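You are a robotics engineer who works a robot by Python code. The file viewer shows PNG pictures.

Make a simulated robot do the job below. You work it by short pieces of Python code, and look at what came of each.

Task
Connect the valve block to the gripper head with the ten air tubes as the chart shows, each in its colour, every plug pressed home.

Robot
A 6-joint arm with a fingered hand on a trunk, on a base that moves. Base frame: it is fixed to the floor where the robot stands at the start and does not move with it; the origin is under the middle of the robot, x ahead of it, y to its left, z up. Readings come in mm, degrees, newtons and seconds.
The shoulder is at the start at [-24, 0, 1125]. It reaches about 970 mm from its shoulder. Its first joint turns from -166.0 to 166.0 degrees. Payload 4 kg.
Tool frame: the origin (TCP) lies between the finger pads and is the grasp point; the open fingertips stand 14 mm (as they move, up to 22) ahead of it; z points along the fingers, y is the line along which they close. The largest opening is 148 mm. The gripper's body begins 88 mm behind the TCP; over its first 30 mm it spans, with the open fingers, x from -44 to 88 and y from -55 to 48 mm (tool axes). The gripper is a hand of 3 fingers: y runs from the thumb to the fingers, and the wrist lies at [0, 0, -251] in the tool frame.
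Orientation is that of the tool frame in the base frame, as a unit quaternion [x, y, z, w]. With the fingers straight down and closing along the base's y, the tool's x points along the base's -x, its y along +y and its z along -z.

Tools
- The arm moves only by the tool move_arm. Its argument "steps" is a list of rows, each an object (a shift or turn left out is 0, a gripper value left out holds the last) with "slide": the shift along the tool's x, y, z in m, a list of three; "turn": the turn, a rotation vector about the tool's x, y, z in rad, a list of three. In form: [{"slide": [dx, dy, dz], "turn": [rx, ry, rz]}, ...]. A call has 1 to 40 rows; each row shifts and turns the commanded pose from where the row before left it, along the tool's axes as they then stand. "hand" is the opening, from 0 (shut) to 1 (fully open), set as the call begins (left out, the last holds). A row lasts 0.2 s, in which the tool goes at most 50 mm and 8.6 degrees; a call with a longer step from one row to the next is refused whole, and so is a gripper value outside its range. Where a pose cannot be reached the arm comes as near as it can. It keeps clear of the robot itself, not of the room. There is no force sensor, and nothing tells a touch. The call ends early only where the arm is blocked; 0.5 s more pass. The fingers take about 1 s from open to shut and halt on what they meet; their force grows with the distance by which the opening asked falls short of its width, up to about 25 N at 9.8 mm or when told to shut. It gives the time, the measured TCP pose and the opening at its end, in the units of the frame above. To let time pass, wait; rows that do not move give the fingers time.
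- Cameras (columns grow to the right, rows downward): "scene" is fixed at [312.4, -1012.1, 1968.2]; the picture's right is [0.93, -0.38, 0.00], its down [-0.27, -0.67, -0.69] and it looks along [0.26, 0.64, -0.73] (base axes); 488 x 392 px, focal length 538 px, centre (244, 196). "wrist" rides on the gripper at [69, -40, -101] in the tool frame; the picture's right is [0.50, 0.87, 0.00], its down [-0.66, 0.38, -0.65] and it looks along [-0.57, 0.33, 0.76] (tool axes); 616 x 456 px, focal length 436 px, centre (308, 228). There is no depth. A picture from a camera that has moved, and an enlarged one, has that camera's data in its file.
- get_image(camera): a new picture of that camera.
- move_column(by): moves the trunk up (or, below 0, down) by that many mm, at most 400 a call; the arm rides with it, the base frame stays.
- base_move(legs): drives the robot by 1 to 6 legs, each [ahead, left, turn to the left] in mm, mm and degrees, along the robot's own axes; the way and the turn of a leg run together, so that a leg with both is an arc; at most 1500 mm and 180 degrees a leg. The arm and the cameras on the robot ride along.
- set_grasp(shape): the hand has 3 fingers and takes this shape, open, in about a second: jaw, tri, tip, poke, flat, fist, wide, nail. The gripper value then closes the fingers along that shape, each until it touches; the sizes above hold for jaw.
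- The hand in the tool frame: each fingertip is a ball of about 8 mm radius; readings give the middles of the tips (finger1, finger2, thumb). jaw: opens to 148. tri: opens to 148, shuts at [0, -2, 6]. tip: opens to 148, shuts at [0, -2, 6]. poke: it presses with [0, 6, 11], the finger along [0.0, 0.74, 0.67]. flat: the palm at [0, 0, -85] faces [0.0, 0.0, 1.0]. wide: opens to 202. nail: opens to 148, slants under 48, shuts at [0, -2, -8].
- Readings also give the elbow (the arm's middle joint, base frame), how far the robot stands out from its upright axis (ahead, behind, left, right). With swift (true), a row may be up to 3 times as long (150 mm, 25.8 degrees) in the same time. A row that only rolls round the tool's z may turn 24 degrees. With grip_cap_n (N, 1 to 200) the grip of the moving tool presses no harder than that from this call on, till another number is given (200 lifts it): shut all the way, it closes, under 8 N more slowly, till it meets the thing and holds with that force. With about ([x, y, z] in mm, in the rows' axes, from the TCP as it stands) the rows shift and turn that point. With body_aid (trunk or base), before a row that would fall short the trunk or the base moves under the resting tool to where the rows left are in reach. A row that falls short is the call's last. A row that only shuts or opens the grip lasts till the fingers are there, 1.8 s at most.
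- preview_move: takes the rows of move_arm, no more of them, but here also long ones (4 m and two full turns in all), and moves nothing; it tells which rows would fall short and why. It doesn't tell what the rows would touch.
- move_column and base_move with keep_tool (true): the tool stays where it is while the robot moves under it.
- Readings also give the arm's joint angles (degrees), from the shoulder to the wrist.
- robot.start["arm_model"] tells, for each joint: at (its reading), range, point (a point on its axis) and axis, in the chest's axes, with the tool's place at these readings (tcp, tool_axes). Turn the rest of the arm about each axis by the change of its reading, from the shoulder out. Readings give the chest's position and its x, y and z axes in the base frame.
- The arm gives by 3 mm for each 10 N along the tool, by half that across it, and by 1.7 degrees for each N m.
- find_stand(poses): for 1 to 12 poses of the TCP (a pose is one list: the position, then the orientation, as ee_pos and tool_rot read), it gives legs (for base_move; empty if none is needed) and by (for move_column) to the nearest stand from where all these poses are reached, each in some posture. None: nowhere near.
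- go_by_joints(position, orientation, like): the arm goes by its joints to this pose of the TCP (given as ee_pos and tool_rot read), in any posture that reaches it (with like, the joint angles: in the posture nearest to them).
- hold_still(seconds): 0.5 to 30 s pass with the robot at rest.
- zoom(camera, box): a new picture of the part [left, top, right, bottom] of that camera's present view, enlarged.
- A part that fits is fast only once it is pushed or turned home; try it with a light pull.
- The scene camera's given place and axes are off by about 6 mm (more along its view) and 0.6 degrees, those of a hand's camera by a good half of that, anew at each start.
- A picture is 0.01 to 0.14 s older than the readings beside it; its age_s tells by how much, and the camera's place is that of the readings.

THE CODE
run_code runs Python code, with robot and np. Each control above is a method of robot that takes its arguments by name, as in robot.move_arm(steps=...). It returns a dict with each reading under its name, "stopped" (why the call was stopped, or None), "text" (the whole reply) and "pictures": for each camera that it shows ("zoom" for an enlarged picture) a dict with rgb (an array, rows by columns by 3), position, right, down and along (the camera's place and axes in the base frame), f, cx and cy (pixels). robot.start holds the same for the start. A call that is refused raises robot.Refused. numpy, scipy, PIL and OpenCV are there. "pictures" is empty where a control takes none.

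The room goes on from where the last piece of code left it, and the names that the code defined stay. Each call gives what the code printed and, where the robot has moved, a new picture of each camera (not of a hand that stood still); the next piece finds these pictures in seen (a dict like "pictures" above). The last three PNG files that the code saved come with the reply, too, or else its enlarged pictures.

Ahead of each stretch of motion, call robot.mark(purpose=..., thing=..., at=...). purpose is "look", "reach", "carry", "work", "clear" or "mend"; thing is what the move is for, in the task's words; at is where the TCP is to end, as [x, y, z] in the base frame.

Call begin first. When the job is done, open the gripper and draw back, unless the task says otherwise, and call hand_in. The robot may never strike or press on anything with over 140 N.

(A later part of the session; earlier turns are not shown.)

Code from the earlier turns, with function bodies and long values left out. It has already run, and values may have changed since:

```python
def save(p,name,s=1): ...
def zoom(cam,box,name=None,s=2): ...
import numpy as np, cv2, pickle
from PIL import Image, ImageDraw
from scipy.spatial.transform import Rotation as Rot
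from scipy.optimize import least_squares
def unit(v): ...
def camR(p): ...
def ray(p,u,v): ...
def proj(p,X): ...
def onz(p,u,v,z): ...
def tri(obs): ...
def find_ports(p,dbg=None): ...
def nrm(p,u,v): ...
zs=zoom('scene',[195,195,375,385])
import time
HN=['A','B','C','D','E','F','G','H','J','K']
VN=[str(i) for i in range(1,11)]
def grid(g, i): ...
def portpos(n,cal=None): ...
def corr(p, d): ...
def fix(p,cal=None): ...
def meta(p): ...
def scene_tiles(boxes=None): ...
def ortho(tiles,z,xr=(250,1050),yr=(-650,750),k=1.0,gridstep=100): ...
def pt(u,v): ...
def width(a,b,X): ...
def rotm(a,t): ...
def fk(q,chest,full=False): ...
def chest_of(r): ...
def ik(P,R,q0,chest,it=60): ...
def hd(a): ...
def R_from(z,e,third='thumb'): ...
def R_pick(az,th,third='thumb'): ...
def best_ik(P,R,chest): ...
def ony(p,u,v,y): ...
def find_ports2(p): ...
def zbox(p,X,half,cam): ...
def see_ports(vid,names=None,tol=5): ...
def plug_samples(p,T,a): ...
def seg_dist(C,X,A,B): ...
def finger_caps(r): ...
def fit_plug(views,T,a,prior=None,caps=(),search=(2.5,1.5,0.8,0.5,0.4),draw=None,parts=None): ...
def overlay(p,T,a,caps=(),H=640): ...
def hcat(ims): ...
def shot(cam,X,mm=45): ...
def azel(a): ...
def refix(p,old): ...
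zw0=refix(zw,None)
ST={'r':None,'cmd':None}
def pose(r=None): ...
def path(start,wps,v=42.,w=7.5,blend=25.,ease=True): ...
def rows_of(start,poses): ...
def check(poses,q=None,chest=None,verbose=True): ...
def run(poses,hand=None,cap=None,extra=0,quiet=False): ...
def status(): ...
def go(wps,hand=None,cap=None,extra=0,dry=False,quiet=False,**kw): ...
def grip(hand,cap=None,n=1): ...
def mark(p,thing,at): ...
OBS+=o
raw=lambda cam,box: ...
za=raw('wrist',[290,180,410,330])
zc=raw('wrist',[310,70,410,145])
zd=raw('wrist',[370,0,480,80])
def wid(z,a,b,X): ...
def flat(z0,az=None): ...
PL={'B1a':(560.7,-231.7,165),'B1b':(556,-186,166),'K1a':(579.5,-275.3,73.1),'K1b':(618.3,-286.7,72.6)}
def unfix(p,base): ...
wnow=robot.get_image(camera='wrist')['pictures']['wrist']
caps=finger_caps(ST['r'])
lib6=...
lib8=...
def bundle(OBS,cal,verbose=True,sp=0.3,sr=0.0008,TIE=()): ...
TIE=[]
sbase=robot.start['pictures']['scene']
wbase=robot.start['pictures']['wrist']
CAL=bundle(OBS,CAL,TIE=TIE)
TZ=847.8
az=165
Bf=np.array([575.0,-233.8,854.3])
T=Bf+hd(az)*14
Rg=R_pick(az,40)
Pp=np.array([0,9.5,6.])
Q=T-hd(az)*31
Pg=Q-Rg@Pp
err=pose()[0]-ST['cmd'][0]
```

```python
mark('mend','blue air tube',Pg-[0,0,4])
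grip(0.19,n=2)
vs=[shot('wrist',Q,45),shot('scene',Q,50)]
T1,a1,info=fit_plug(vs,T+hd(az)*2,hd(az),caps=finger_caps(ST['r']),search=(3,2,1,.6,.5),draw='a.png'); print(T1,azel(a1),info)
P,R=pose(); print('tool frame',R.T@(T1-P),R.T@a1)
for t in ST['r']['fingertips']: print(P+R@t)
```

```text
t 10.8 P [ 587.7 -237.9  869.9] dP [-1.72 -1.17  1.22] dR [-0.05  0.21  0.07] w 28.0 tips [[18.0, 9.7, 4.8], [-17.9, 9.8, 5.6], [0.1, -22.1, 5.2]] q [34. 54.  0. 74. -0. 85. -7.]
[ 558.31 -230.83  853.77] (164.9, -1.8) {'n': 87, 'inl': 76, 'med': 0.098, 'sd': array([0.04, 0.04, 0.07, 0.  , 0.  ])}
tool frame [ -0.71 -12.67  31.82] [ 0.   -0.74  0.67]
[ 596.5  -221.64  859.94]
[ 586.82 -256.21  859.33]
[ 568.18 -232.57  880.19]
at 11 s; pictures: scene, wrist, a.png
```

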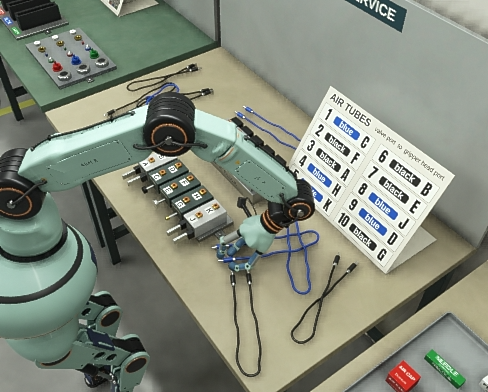

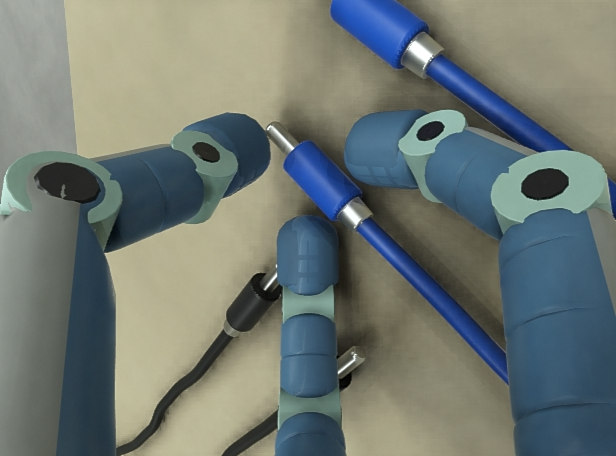

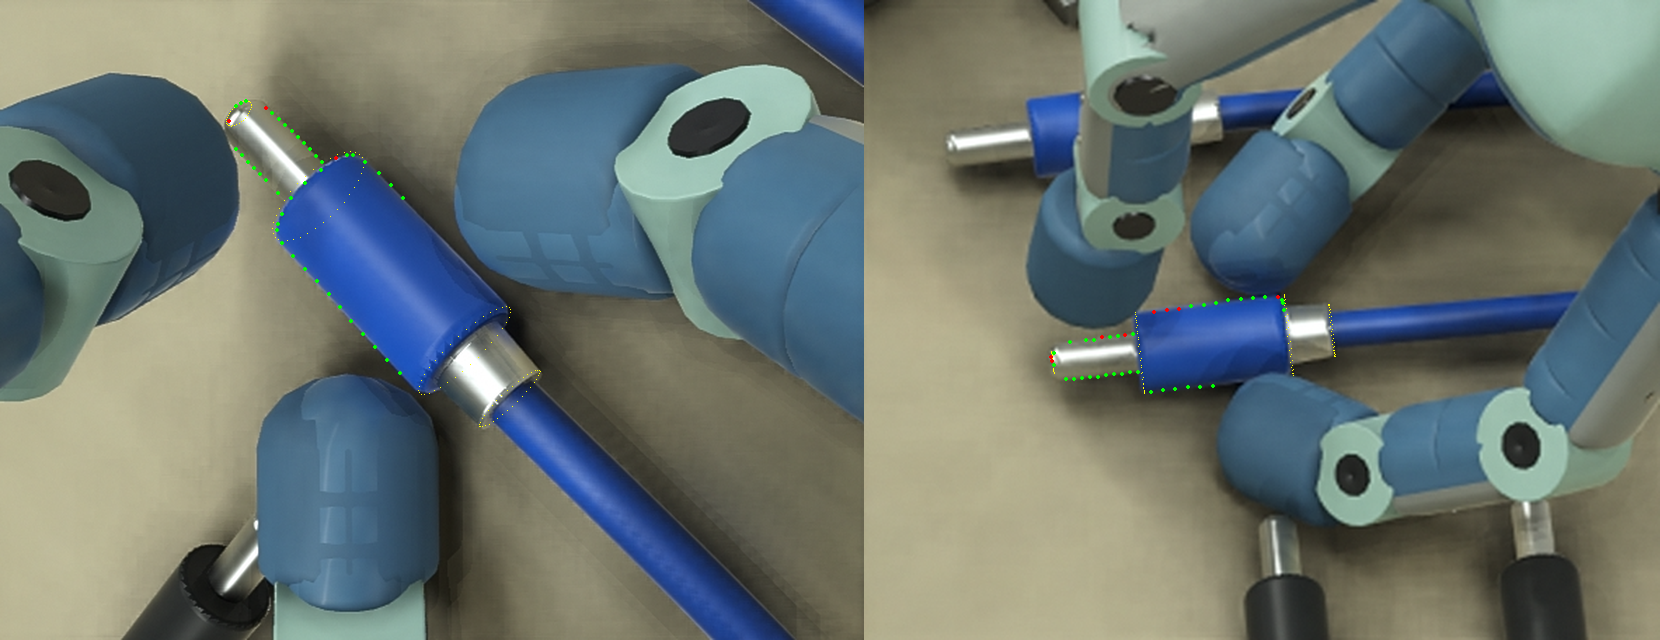

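```python
Pc,Rc=ST['cmd']
go([(Pc+[0,0,-5.5]+hd(az)*1.5,Rc,6)])
P,R=pose()
for t in ST['r']['fingertips']: print(P+R@t)
grip(0.0,cap=4,n=1)
P,R=pose()
for t in ST['r']['fingertips']: print(P+R@t)
vs=[shot('wrist',Q,45),shot('scene',Q,50)]
T2,a2,info=fit_plug(vs,T1,a1,caps=finger_caps(ST['r']),search=(3,2,1,.6,.5),draw='a.png'); print(T2,azel(a2),info)
print('tool frame',R.T@(T2-P),R.T@a2)
```

```text
rows 1 ik err 0.04 end [34. 54.  0. 75. -0. 84. -7.] min [34. 54.  0. 74. -0. 84. -7.] max [34. 54.  0. 75. -0. 85. -7.] step 1.0
t 11.5 P [ 588.7 -237.6  867.5] dP [ 0.73 -1.25  4.32] dR [-0.28  0.16  0.15] w 28.2 tips [[18.1, 8.3, 5.3], [-19.5, 9.0, 5.1], [0.1, -22.1, 5.2]] q [34. 54.  0. 74. -0. 85. -7.]
[ 596.17 -220.91  858.  ]
[ 587.17 -257.42  857.91]
[ 569.16 -232.26  877.75]
t 12.7 P [ 589.1 -236.4  865.4] dP [ 1.13 -0.05  2.22] dR [-0.08  0.14  0.24] w 12.7 tips [[13.0, 5.5, 3.9], [-12.5, 4.1, 4.0], [0.1, -12.6, 6.0]] q [34. 54.  0. 74. -0. 85. -7.]
[ 594.05 -224.27  858.85]
[ 586.45 -248.64  859.72]
[ 576.07 -232.86  868.93]
[ 558.21 -232.2   856.39] (171.9, 8.8) {'n': 30, 'inl': 26, 'med': 0.079, 'sd': array([0.07, 0.1 , 0.14, 0.01, 0.01])}
tool frame [ -3.79 -17.85  26.83] [-0.12 -0.85  0.52]
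at 13 s; pictures: scene, wrist, a.png
```

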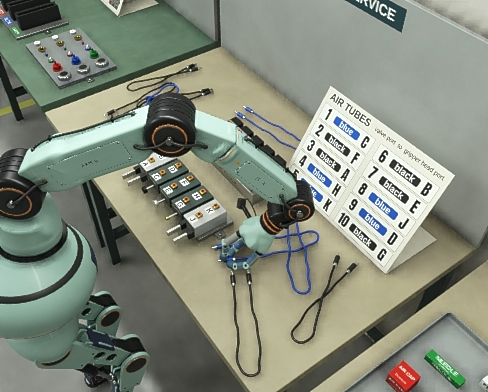

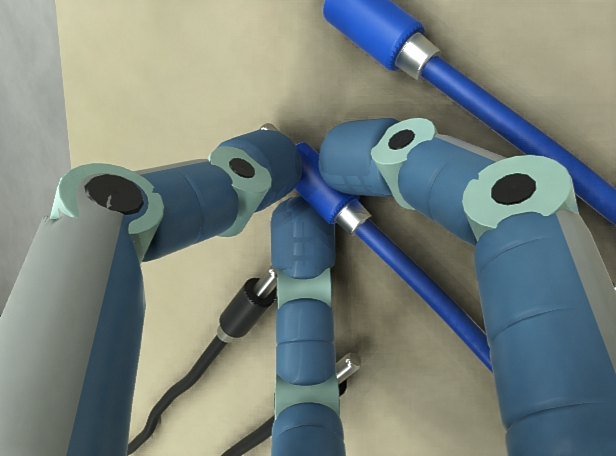

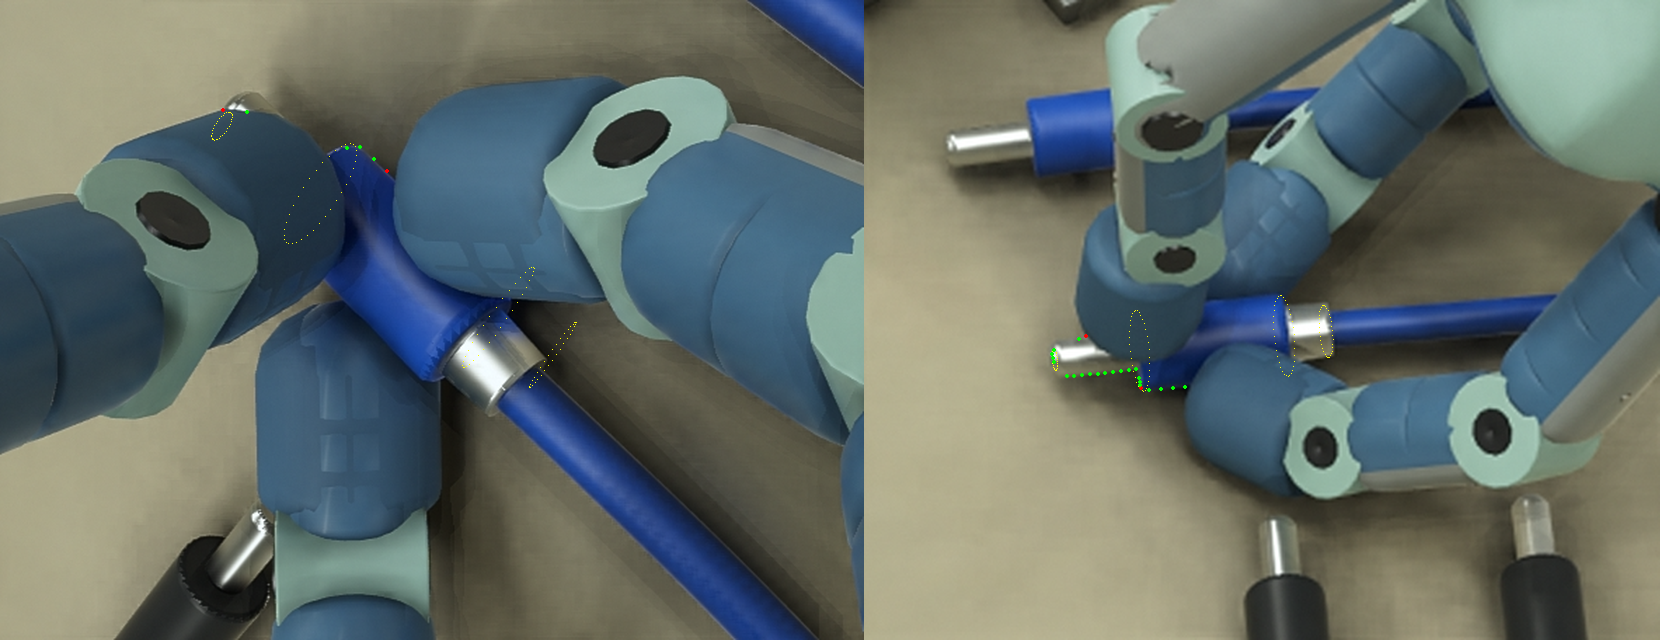

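```python
Pc,Rc=ST['cmd']
mark('carry','blue air tube',portpos('K')+[0,0,25])
go([(Pc+[0,0,32],Rc,7)])
P,R=pose(); Q=P+R@np.array([0,0,15.])
hcat([shot('wrist',Q,45),shot('scene',Q,50)]).save('a.png')
```

```text
rows 6 ik err 0.04 end [34. 51.  0. 76. -0. 87. -7.] min [34. 51.  0. 74. -0. 84. -7.] max [34. 54.  0. 76. -0. 87. -7.] step 1.0
t 14.2 P [ 587.  -235.3  895.6] dP [-0.97  1.05  0.42] dR [-0.06 -0.12  0.14] w 7.7 tips [[10.5, 5.2, 4.4], [-10.7, 4.0, 5.4], [0.3, -6.9, 4.0]] q [34. 51.  0. 76. -0. 87. -7.]
at 17 s; pictures: scene, wrist, a.png
```

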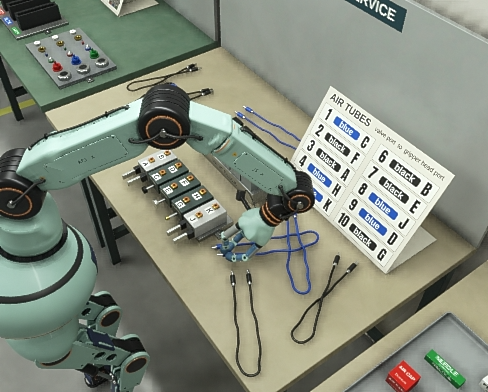

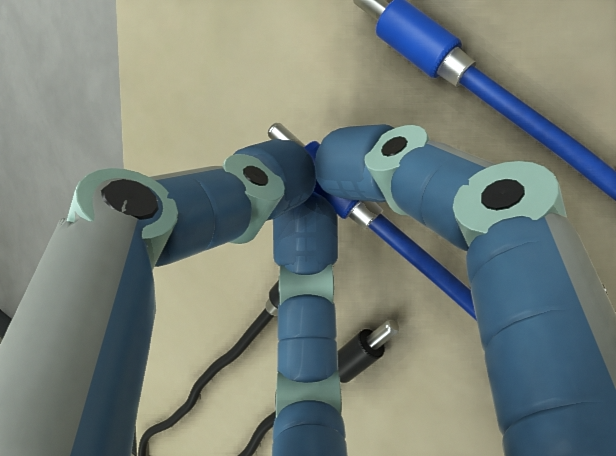

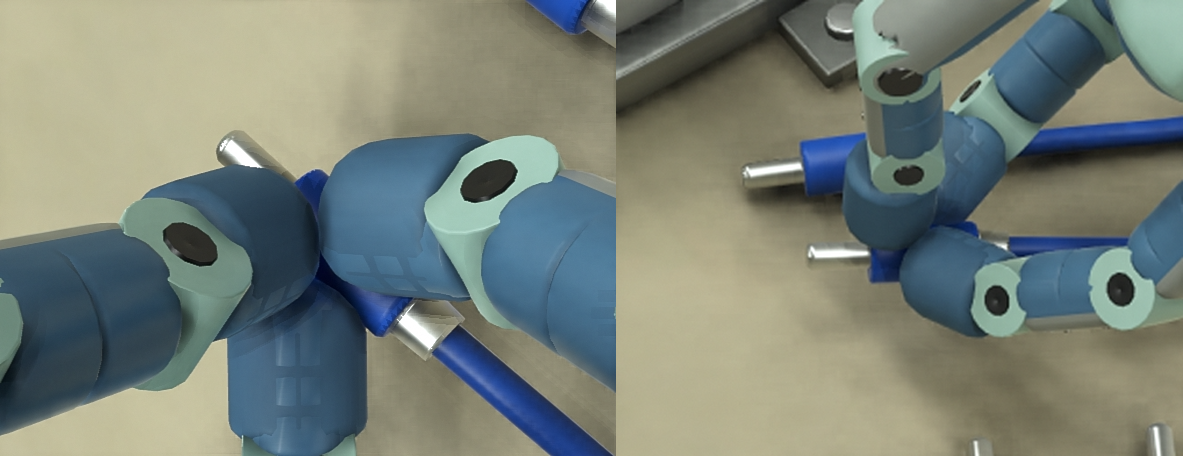

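```python
def now():
    r=robot.get_image(camera='wrist'); 
    if 'ee_pos' in r: ST['r']=r
    return r
r=now(); print(r['text'])
P,R=pose()
vs=[shot('wrist',Q,45),shot('scene',Q,50)]
Tt,e=tri([(vs[0],228,140),(vs[1],(808-616)*392/456,253*392/456)]); Tb,e2=tri([(vs[0],442,340),(vs[1],(1008-616)*392/456,245*392/456)])
print(Tt,e,Tb,e2)
T2,a2,info=fit_plug(vs,Tt,unit(Tt-Tb),caps=finger_caps(ST['r']),search=(1.5,1,.6,.5),draw='a.png'); print(T2,azel(a2),info)
print('tool frame',R.T@(T2-P),R.T@a2)
```

```text
taken
[ 557.38 -228.91  880.13] [np.float64(0.04501885612654013), np.float64(0.04501885612661466)] [ 600.5  -240.72  876.18] [np.float64(0.10437407552809097), np.float64(0.10437407552809745)]
[ 557.78 -228.82  880.76] (162.9, 9.2) {'n': 37, 'inl': 29, 'med': 0.079, 'sd': array([0.06, 0.08, 0.11, 0.01, 0.01])}
tool frame [ -1.22 -13.44  30.56] [ 0.04 -0.86  0.51]
at 21 s; pictures: a.png
```

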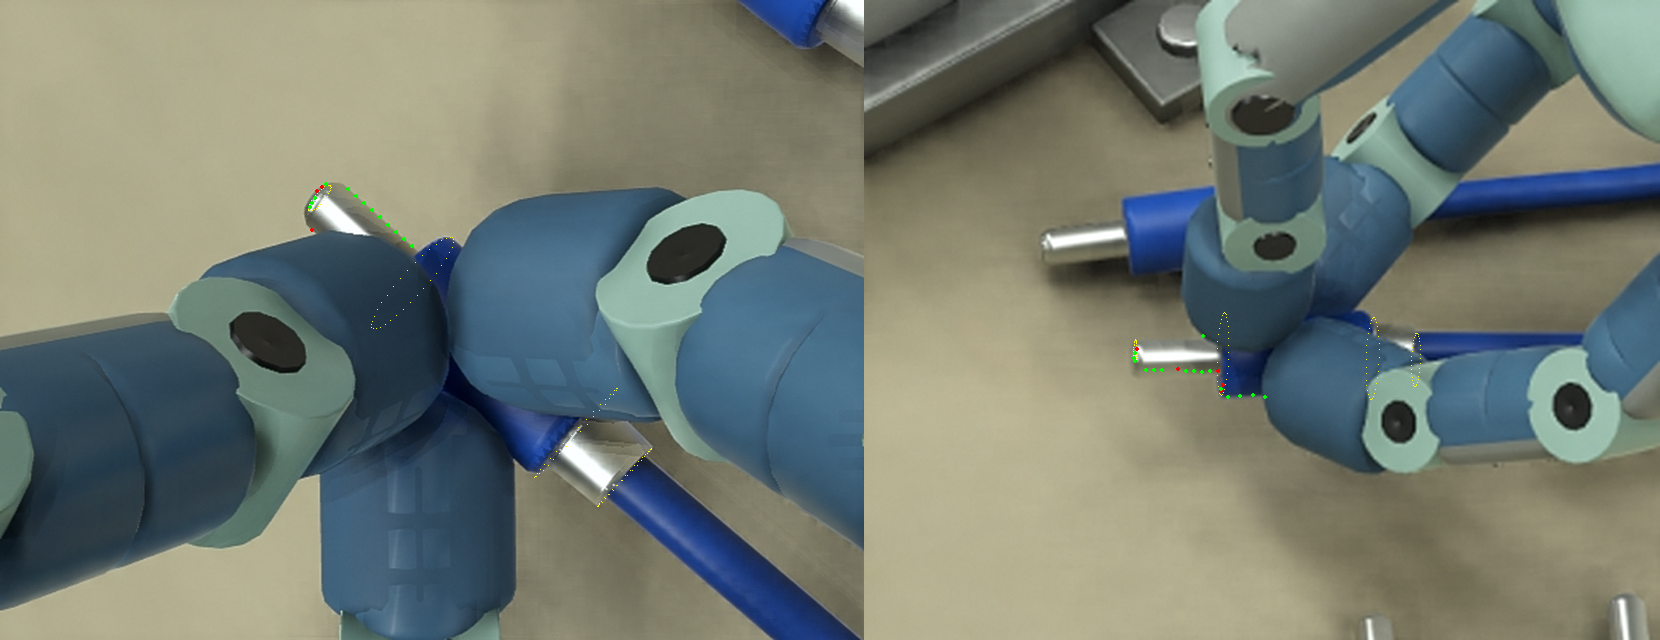

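```python
Pc,Rc=ST['cmd']
Rg=R_pick(az,58); Q=np.array([589.,-237.6,TZ+14]); Pp=np.array([0,10.5,5.5])
mark('mend','blue air tube',Q-Rg@Pp)
go([(Pc+[0,0,-21],Rc,10)])
go([(Q-Rg@Pp,Rg,10)],hand=0.2,w=5)
P,R=pose()
for t in ST['r']['fingertips']: print(P+R@t)
vs=[shot('wrist',Q,45),shot('scene',Q,50)]
T1,a1,info=fit_plug(vs,T1,a1,prior=flat(854.3),caps=finger_caps(ST['r']),search=(4,3,2,1,.6,.5),draw='a.png'); print(T1,azel(a1),info)
```

```text
rows 4 ik err 0.05 end [34. 53.  0. 75. -0. 85. -7.] min [34. 51.  0. 75. -0. 85. -7.] max [34. 53.  0. 76. -0. 87. -7.] step 1.0
t 23.1 P [ 587.9 -236.6  874.2] dP [-0.07 -0.25  0.02] dR [-0.11  0.11  0.18] w 7.6 tips [[10.2, 3.9, 4.7], [-8.8, 4.5, 5.4], [0.3, -6.9, 4.0]] q [34. 53.  0. 75. -0. 85. -7.]
rows 5 ik err 0.09 end [ 33.  68.   0.  54.  -2. 109.  -6.] min [33. 53.  0. 54. -2. 85. -7.] max [ 34.  68.   0.  75.  -0. 109.  -6.] step 7.0
t 24.9 P [ 588.4 -236.4  873.3] dP [ 0.27  0.97 -0.32] dR [-0.15 -0.24  0.2 ] w 28.5 tips [[18.8, 10.6, 5.2], [-20.0, 11.1, 5.8], [0.3, -22.9, 6.3]] q [ 33.  68.   0.  54.  -2. 109.  -6.]
[ 594.42 -218.56  861.53]
[ 584.28 -256.02  860.85]
[ 571.51 -231.6   889.3 ]
[ 556.36 -230.37  853.51] (166.5, -1.6) {'n': 90, 'inl': 76, 'med': 0.122, 'sd': array([0.06, 0.04, 0.06, 0.  , 0.  ])}
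at 25 s; pictures: scene, wrist, a.png
```

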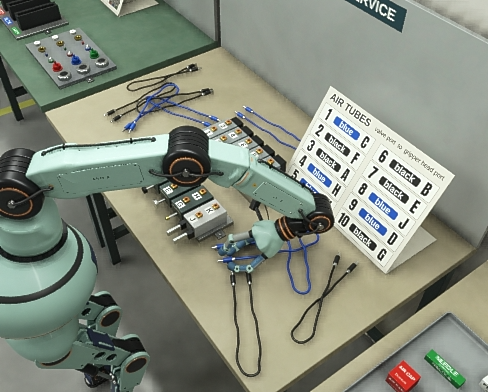

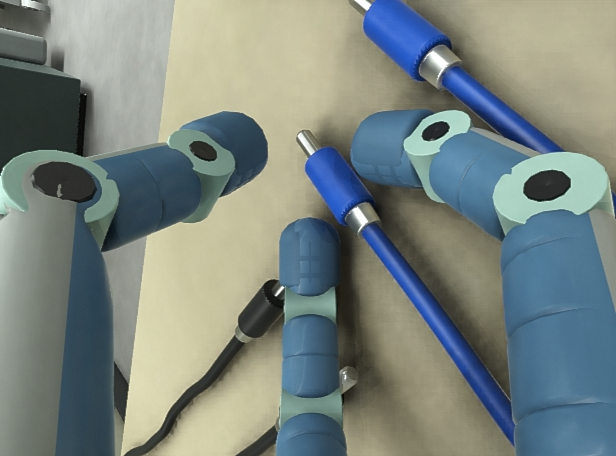

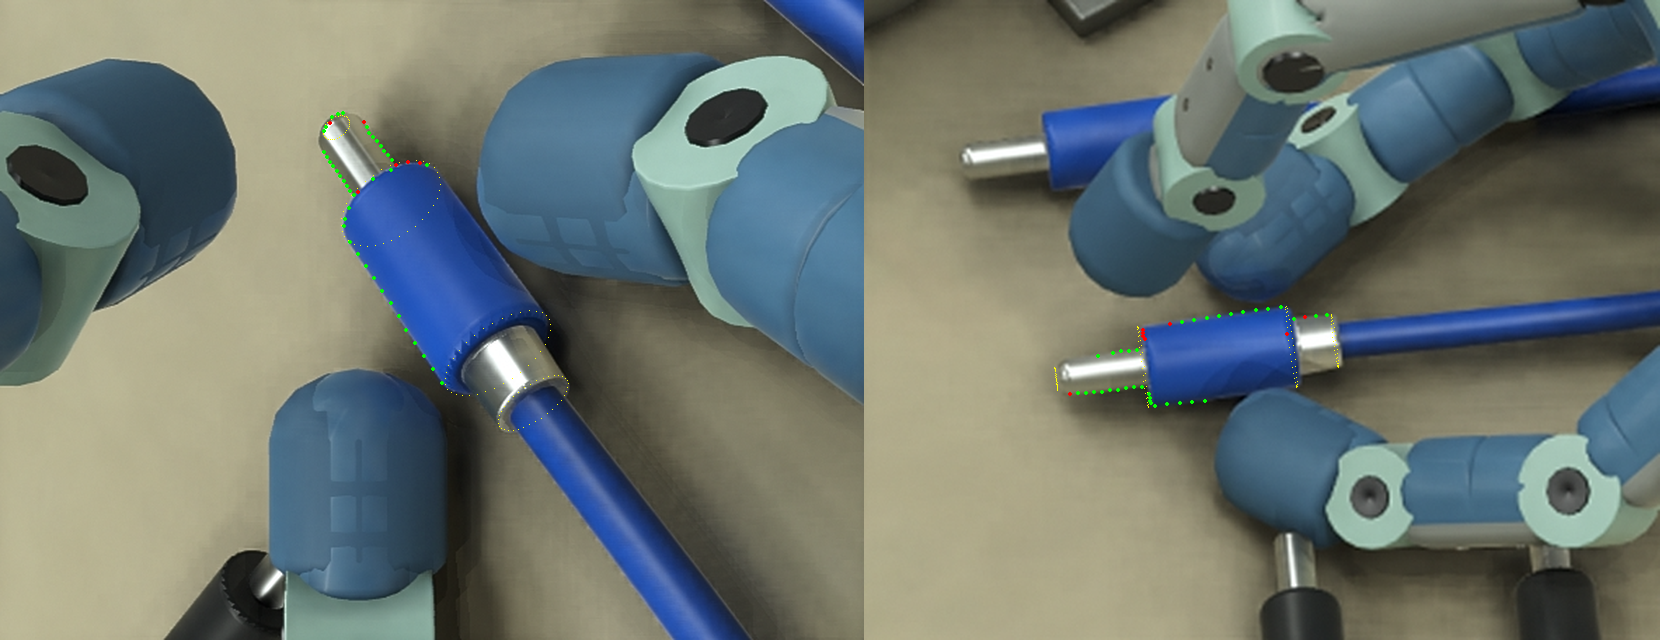

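```python
Pc,Rc=ST['cmd']
def tips():
    P,R=pose(); return np.array([P+R@t for t in ST['r']['fingertips']])
go([(Pc+[0,-0.8,-6.5],Rc,5)],hand=0.17); print(tips())
grip(0.0,cap=4,n=1); print(tips())
im1=[shot('wrist',Q,45),shot('scene',Q,50)]; hcat(im1).save('a.png')
Pc,Rc=ST['cmd']
go([(Pc+[0,0,20],Rc,7)]); print(tips())
P,R=pose(); Q=P+R@np.array([0,3,15.])
vs=[shot('wrist',Q,45),shot('scene',Q,50)]; hcat(vs).save('b.png')
```

```text
rows 2 ik err 0.01 end [ 33.  69.   0.  53.  -2. 109.  -7.] min [ 33.  68.   0.  53.  -2. 109.  -7.] max [ 33.  69.   0.  54.  -2. 109.  -6.] step 0.0
t 25.7 P [ 587.9 -238.9  867.3] dP [-0.23 -0.73  0.18] dR [-0.35 -0.33  0.03] w 25.6 tips [[14.5, 6.8, 3.8], [-14.4, 7.4, 4.3], [-0.6, -18.2, 3.3]] q [ 33.  68.   0.  53.  -2. 109.  -6.]
[[ 592.06 -225.04  859.46]
 [ 584.5  -252.94  858.81]
 [ 575.65 -236.18  880.9 ]]
t 27.4 P [ 588.9 -240.3  866.7] dP [ 0.77 -2.13 -0.42] dR [-0.15 -0.24  0.2 ] w 5.0 tips [[12.7, 5.8, 6.6], [-11.8, 4.5, 5.8], [0.2, -6.2, 5.2]] q [ 33.  69.   0.  53.  -2. 109.  -6.]
[[ 589.74 -227.4   858.25]
 [ 583.47 -251.08  859.82]
 [ 581.5  -238.13  869.17]]
rows 5 ik err 0.03 end [ 33.  66.   0.  55.  -2. 110.  -7.] min [ 33.  66.   0.  53.  -2. 109.  -7.] max [ 33.  69.   0.  55.  -2. 110.  -6.] step 1.0
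t 28.7 P [ 589.1 -238.6  888.2] dP [ 0.97 -0.43  1.08] dR [0.03 0.1  0.12] w 4.6 tips [[12.7, 5.8, 6.6], [-11.8, 4.5, 5.8], [0.2, -6.2, 5.2]] q [ 33.  67.   0.  54.  -2. 111.  -7.]
[[ 589.91 -225.67  879.79]
 [ 583.61 -249.35  881.31]
 [ 581.72 -236.43  890.72]]
at 29 s; pictures: scene, wrist, a.png, b.png
```

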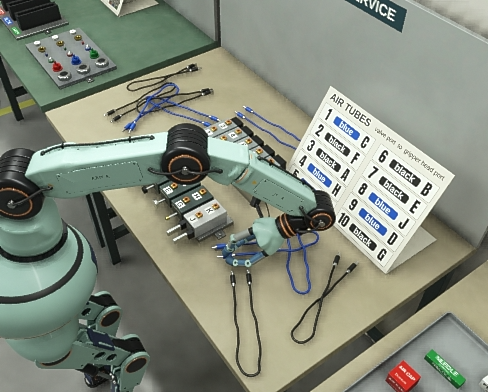

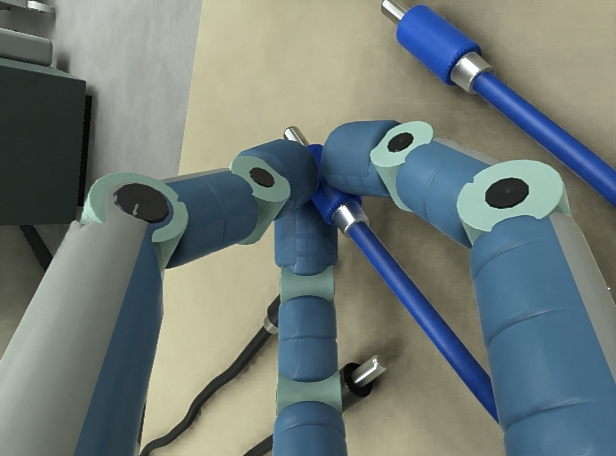

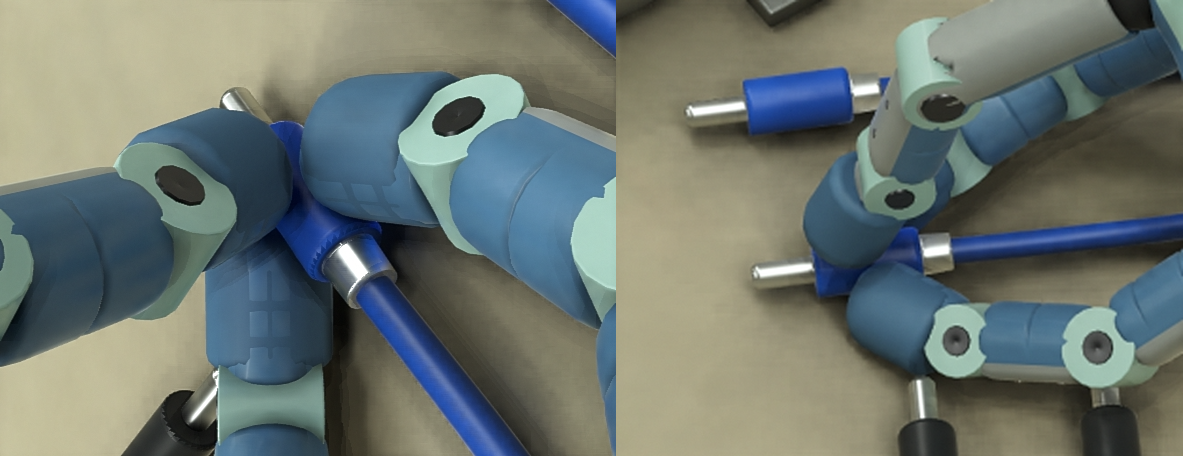

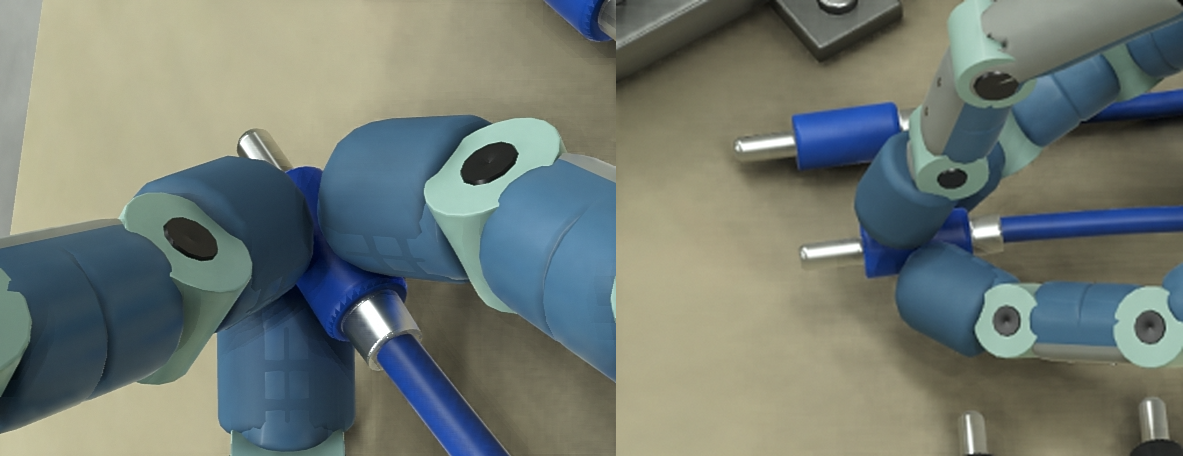

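```python
lib9=r'''
def finger_caps(r=None,rad=9.0):
    r=r or ST['r']; P=np.array(r['ee_pos']); R=Rot.from_quat(r['tool_rot']).as_matrix(); out=[]
    for t in r['fingertips']:
        t=np.array(t); u=unit([t[0],t[1],0]); a=t+u*2.5+[0,0,-1.5]; b=t+u*9+[0,0,-16]
        out.append((P+R@a,P+R@b,rad)); out.append((P+R@b,P+R@(u*42+[0,0,-45]),rad+1))
    return out
def tips():
    P,R=pose(); return np.array([P+R@t for t in ST['r']['fingertips']])
def intool(T,a):
    P,R=pose(); t,b=R.T@(T-P),R.T@a
    f=np.array(ST['r']['fingertips']); m=(f[0]+f[1])/2; s_=(t-m)@b; off=t-b*s_-m
    print('in hand: tip',t,'phi',np.degrees(np.arctan2(-b[1],b[2])).round(1),'side',np.degrees(np.arcsin(b[0])).round(1),'pinch s',s_.round(1),'off',off,np.linalg.norm(off).round(1))
    return t,b
'''
open('lib9.py','w').write(lib9); exec(lib9)
P,R=pose()
T2,a2,info=fit_plug(vs,T1+[0,0,21],a1,caps=finger_caps(),search=(3,2,1,.6,.5),draw='a.png'); print(T2,azel(a2),info)
tH,aH=intool(T2,a2)
```

```text
[ 557.27 -231.01  875.88] (165.8, -0.5) {'n': 50, 'inl': 40, 'med': 0.06, 'sd': array([0.07, 0.04, 0.06, 0.  , 0.  ])}
in hand: tip [-0.84 -6.83 34.28] phi 31.4 side -0.7 pinch s 30.2 off [-0.94  3.78  2.3 ] 4.5
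at 29 s; pictures: a.png
```

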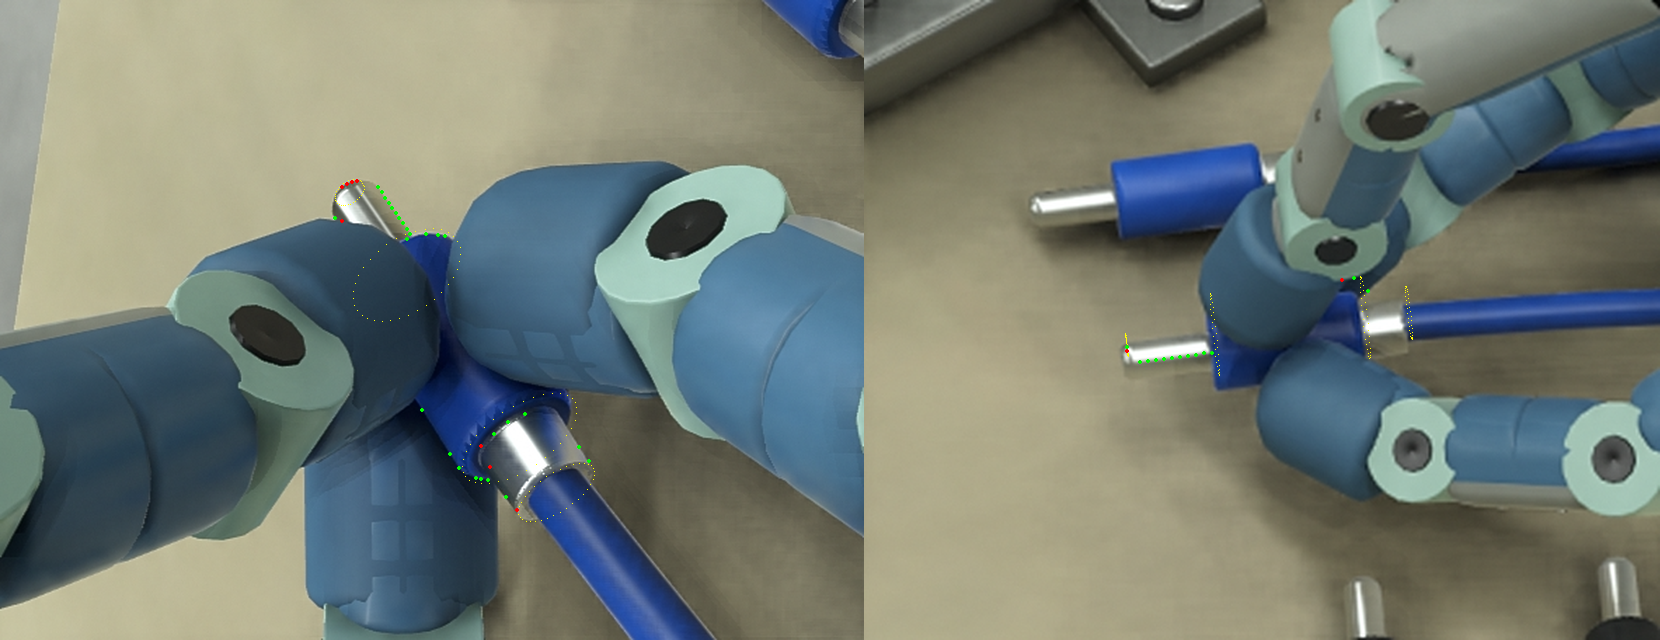

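```python
lib10=r'''
from scipy.optimize import minimize
def barrel_map(rgb,col):
    im=rgb.astype(np.float32); R,G,B=im[...,0],im[...,1],im[...,2]
    if col=='blue': return np.clip((np.log((B+6)/(G+6))-0.42)/0.22,0,1)
    return np.clip((95-im.max(2))/25,0,1)*np.clip((0.22-np.abs(np.log((B+8)/(R+8))))/0.1,0,1)
def finger_map(rgb):
    im=rgb.astype(np.float32); R,G,B=im[...,0]+6,im[...,1]+6,im[...,2]+6
    return ((np.log(G/R)>0.14)&(np.log(B/G)<0.48)).astype(np.float32)
def coarse(views,T,a,col,caps=(),rng=4.,prior=None,arng=10.,n=2500,seed=0):
    rs=np.random.RandomState(seed); T=np.array(T,float); a=unit(a); V=[]
    for p in views:
        sc=p['f']/np.linalg.norm(T-a*20-p['position']); S=[s for s in plug_samples(p,T,a) if s[4]!=7]
        S=[s for s in S if not any(seg_dist(p['position'],T-a*s[0]+s[2]*s[1],A,B)<rr-2 for A,B,rr in caps)]
        if not S: continue
        s_=np.array([s[0] for s in S]); o=np.array([s[2]*s[1] for s in S]); pid=np.array([s[4] for s in S]); n2=[]
        for s in S:
            X=T-a*s[0]+s[2]*s[1]; tg=a if s[4]<3 else np.cross(a,s[2]); t2=unit(proj(p,X+tg*.1)-proj(p,X)); m=np.array([-t2[1],t2[0]])
            n2.append(m*np.sign(m@(proj(p,X+(s[3]+(s[2] if s[4]>=3 else 0)*.3)*.1)-proj(p,X))))
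        V.append((p,sc,s_,o,pid,np.array(n2),barrel_map(p['rgb'],col),np.sqrt(p['rgb'].astype(np.float32)+8)*14,finger_map(p['rgb'])))
    e1=unit(np.cross(a,[.3,.5,.8])); e2=np.cross(a,e1); M0=T-a*22
    def un(x):
        aa=a+x[:,3:4]*e1+x[:,4:5]*e2; aa/=np.linalg.norm(aa,axis=1,keepdims=True); return M0+x[:,:3]+aa*22,aa
    def score(x,blur):
        t,aa=un(x); tot=np.zeros(len(x))
        for (p,sc,s_,o,pid,n2,bm,im,fm),(bmb,imb) in zip(V,blur[1]):
            uv=proj(p,t[:,None]-aa[:,None]*s_[None,:,None]+o[None])-.5; d=n2[None]*max(blur[0]*sc,1.2)
            def sm(I,q): return cv2.remap(I,q[...,0].astype(np.float32),q[...,1].astype(np.float32),cv2.INTER_LINEAR,borderMode=cv2.BORDER_REPLICATE)
            isb=np.isin(pid,(1,4,5))[None]; bi,bo=sm(bmb,uv-d),sm(bmb,uv+d)
            g=np.linalg.norm(sm(imb,uv-d)-sm(imb,uv+d),axis=-1); g=g/(g+18); fi=sm(fm,uv-d)
            tot+=np.where(isb,1.3*(bi-bo)+.3*g*bi,.7*g*(1-fi)*(1-bi)).sum(1)
        if prior: tot-=np.array([.5*np.sum(np.square(prior(t_,a_))) for t_,a_ in zip(t,aa)])*.15
        return tot
    mu=np.zeros((1,5)); sd=np.r_[[rng/1.7]*3,[np.radians(arng)/1.7]*2]
    for k,b in enumerate((1.2,.9,.7,.5,.35,.3,.25)):
        blur=(b,[(cv2.GaussianBlur(v[6],(0,0),max(.6,b*v[1]*.6)),cv2.GaussianBlur(v[7],(0,0),max(.6,b*v[1]*.5))) for v in V])
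        x=np.vstack([mu,mu[rs.randint(len(mu),size=n)]+rs.randn(n,5)*sd]); sc_=score(x,blur); i=np.argsort(-sc_)[:25]; mu=x[i]; sd=sd*.5
    t,aa=un(mu[:1]); return t[0],aa[0],sc_[i[0]]
def find_plug(views,T,a,col,prior=None,rng=4.,arng=10.,draw=None,caps=None):
    caps=finger_caps() if caps is None else caps
    for k in range(2): T,a,sc=coarse(views,T,a,col,caps,rng if k==0 else 1.2,prior,arng if k==0 else 4)
    T2,a2,info=fit_plug(views,T,a,prior=prior,caps=caps,search=(.6,.45,.35),draw=draw)
    print('plug',T2,azel(a2),'score',round(sc,1),'moved',np.linalg.norm(T2-T).round(2),info['inl'],'/',info['n'],'med',info['med'])
    return T2,a2
'''
open('lib10.py','w').write(lib10); exec(lib10)
t0=time.time()
T2,a2=find_plug(vs,T1+[0,0,21],a1,'blue',draw='a.png'); tH,aH=intool(T2,a2); print(time.time()-t0)
hcat([Image.fromarray((np.stack([barrel_map(v['rgb'],'blue'),finger_map(v['rgb']),barrel_map(v['rgb'],'black')],-1)*255).astype(np.uint8)) for v in vs]).save('b.png')
```

```text
plug [ 556.35 -231.49  874.77] (164.9, 0.8) score 41.4 moved 0.61 50 / 59 med 0.066
in hand: tip [-1.54 -6.29 35.52] phi 32.7 side 0.2 pinch s 30.8 off [-2.09  5.22  3.36] 6.5
4.569101810455322
at 29 s; pictures: a.png, b.png
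```

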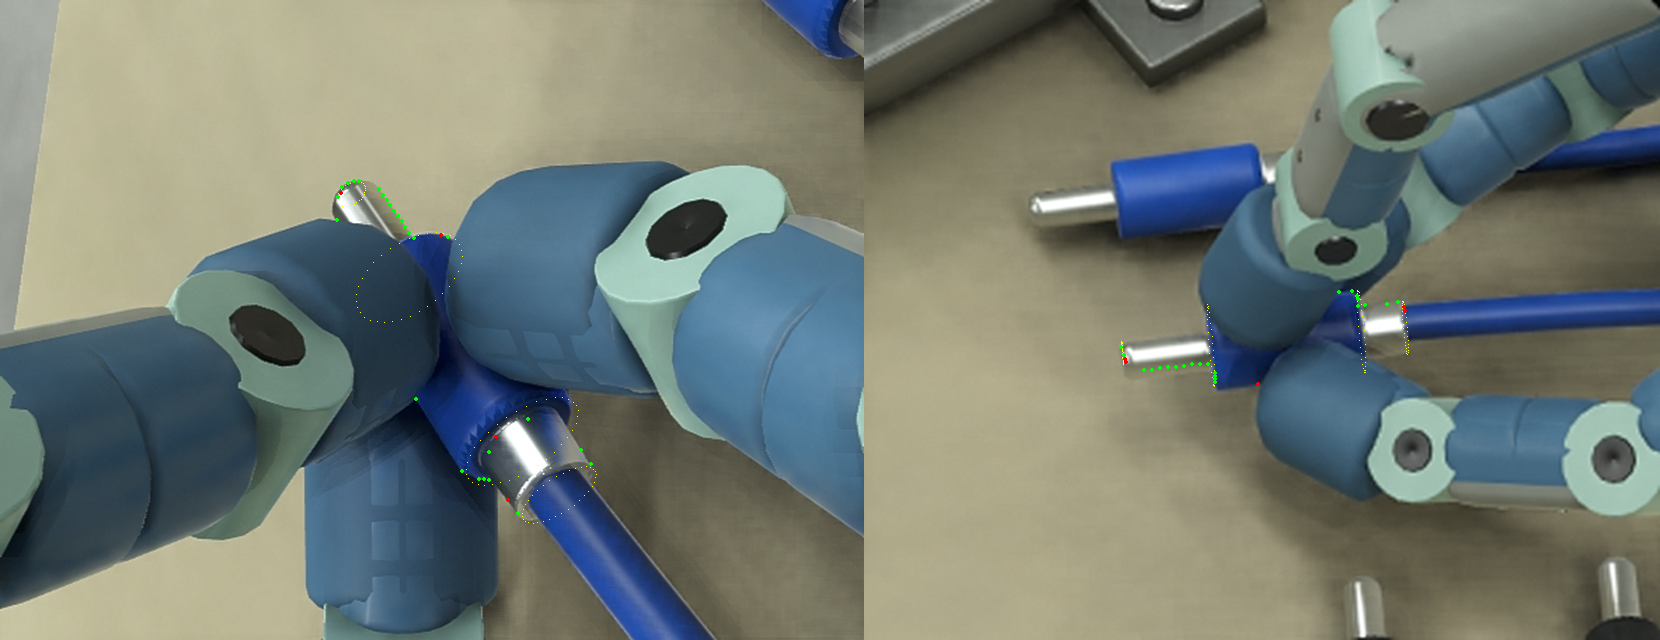

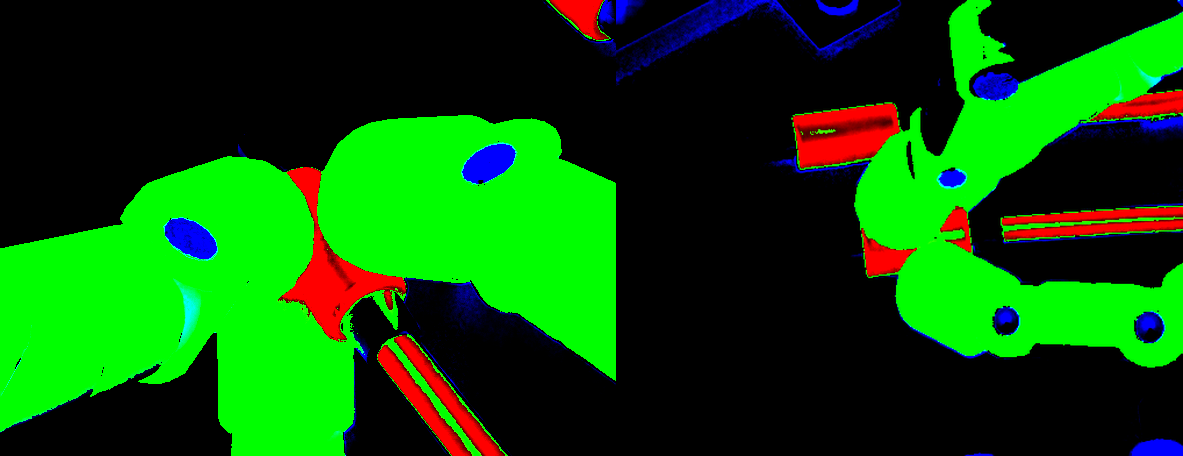

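```python
grip(0.0,cap=12,n=2)
P,R=pose(); vs=[shot('wrist',Q,45),shot('scene',Q,50)]
T2,a2=find_plug(vs,P+R@tH,R@aH,'blue',draw='a.png'); tH,aH=intool(T2,a2)
```

```text
t 29.6 P [ 589.1 -238.6  888.1] dP [ 0.97 -0.43  0.98] dR [0.03 0.1  0.12] w 0.0 tips [[9.5, 5.2, 6.4], [-8.6, 4.4, 6.1], [0.1, -4.9, 5.7]] q [ 33.  67.   0.  54.  -2. 111.  -7.]
plug [ 554.23 -239.75  866.19] (-175.3, 1.0) score 15.9 moved 0.78 18 / 21 med 0.03
in hand: tip [-10.06   0.95  39.94] phi 33.0 side -19.6 pinch s 32.1 off [ 0.26 12.62  8.3 ] 15.1
at 30 s; pictures: scene, wrist, a.png
```

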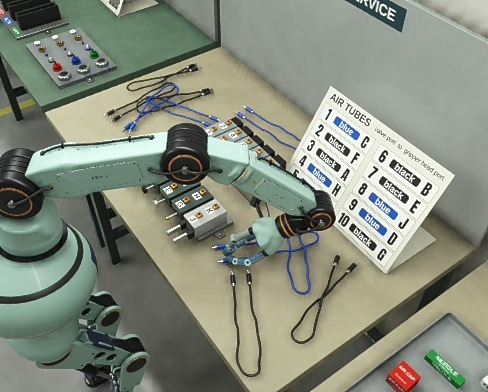

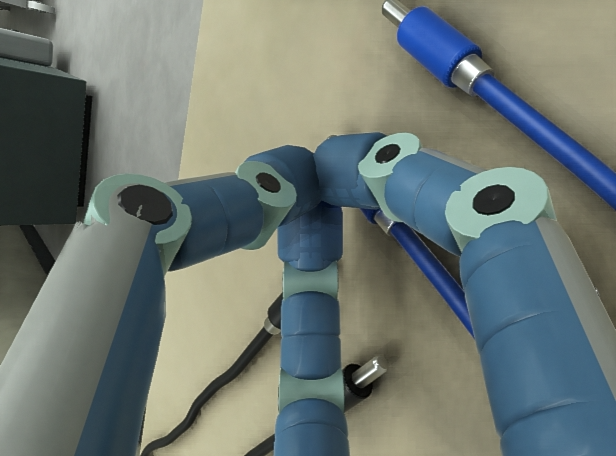

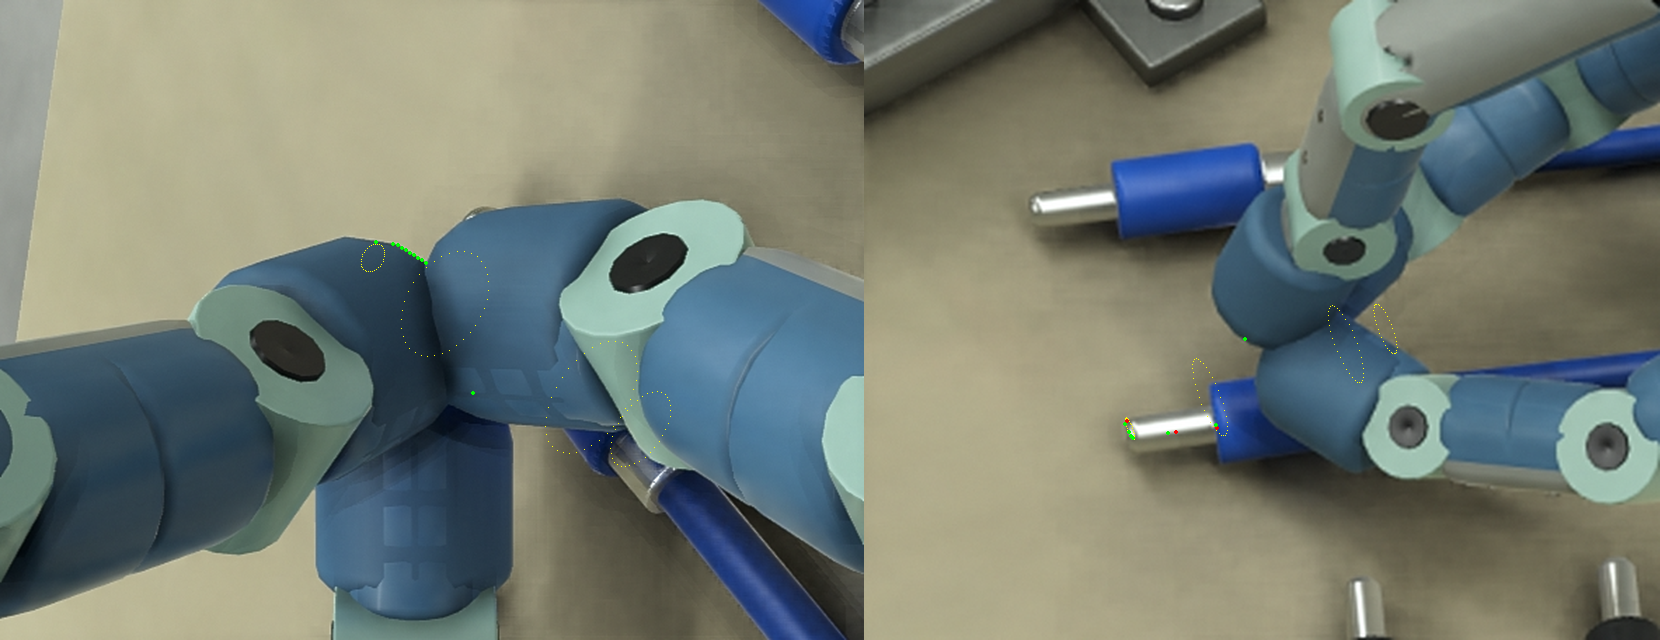

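```python
sv=shot('scene',np.array([575,-236,855.]),50)
T1,a1=find_plug([sv],np.array([557,-231,854.3]),hd(166),'blue',prior=flat(854.3),draw='a.png')
az=azel(a1)[0]; Rg=R_pick(az,58); Pp=np.array([0,5.2,6.2])
Q=T1-hd(az)*30.5; Q[2]=858.3
Pg=Q-Rg@Pp; print(Pg)
mark('mend','blue air tube',Pg)
go([(Pg+[0,0,9],Rg,5)],hand=0.19)
vs=[shot('wrist',Q,45),shot('scene',Q,50)]
T1,a1=find_plug(vs,T1,a1,'blue',draw='b.png'); intool(T1,a1);
```

```text
plug [ 556.37 -232.72  854.3 ] (167.9, 0.0) score 24.4 moved 0.37 28 / 32 med 0.07
[ 588.64 -239.64  866.  ]
rows 4 ik err 0.01 end [ 32.  68.   0.  54.  -4. 109.  -8.] min [ 32.  67.   0.  54.  -4. 109.  -8.] max [ 33.  68.   0.  55.  -2. 111.  -7.] step 1.0
t 30.7 P [ 587.  -240.9  874. ] dP [-1.64 -1.26 -1.  ] dR [ 0.1   0.04 -0.12] w 26.9 tips [[19.8, 10.7, 5.7], [-19.3, 10.8, 5.8], [-0.3, -22.9, 5.7]] q [ 32.  68.   0.  54.  -4. 110.  -8.]
plug [ 556.4  -232.61  853.92] (167.4, -1.5) score 95.3 moved 0.45 108 / 125 med 0.076
in hand: tip [ 1.6  0.3 37.5] phi 30.5 side 0.4 pinch s 32.7 off [1.14 6.11 3.58] 7.2
at 31 s; pictures: scene, wrist, a.png, b.png
```

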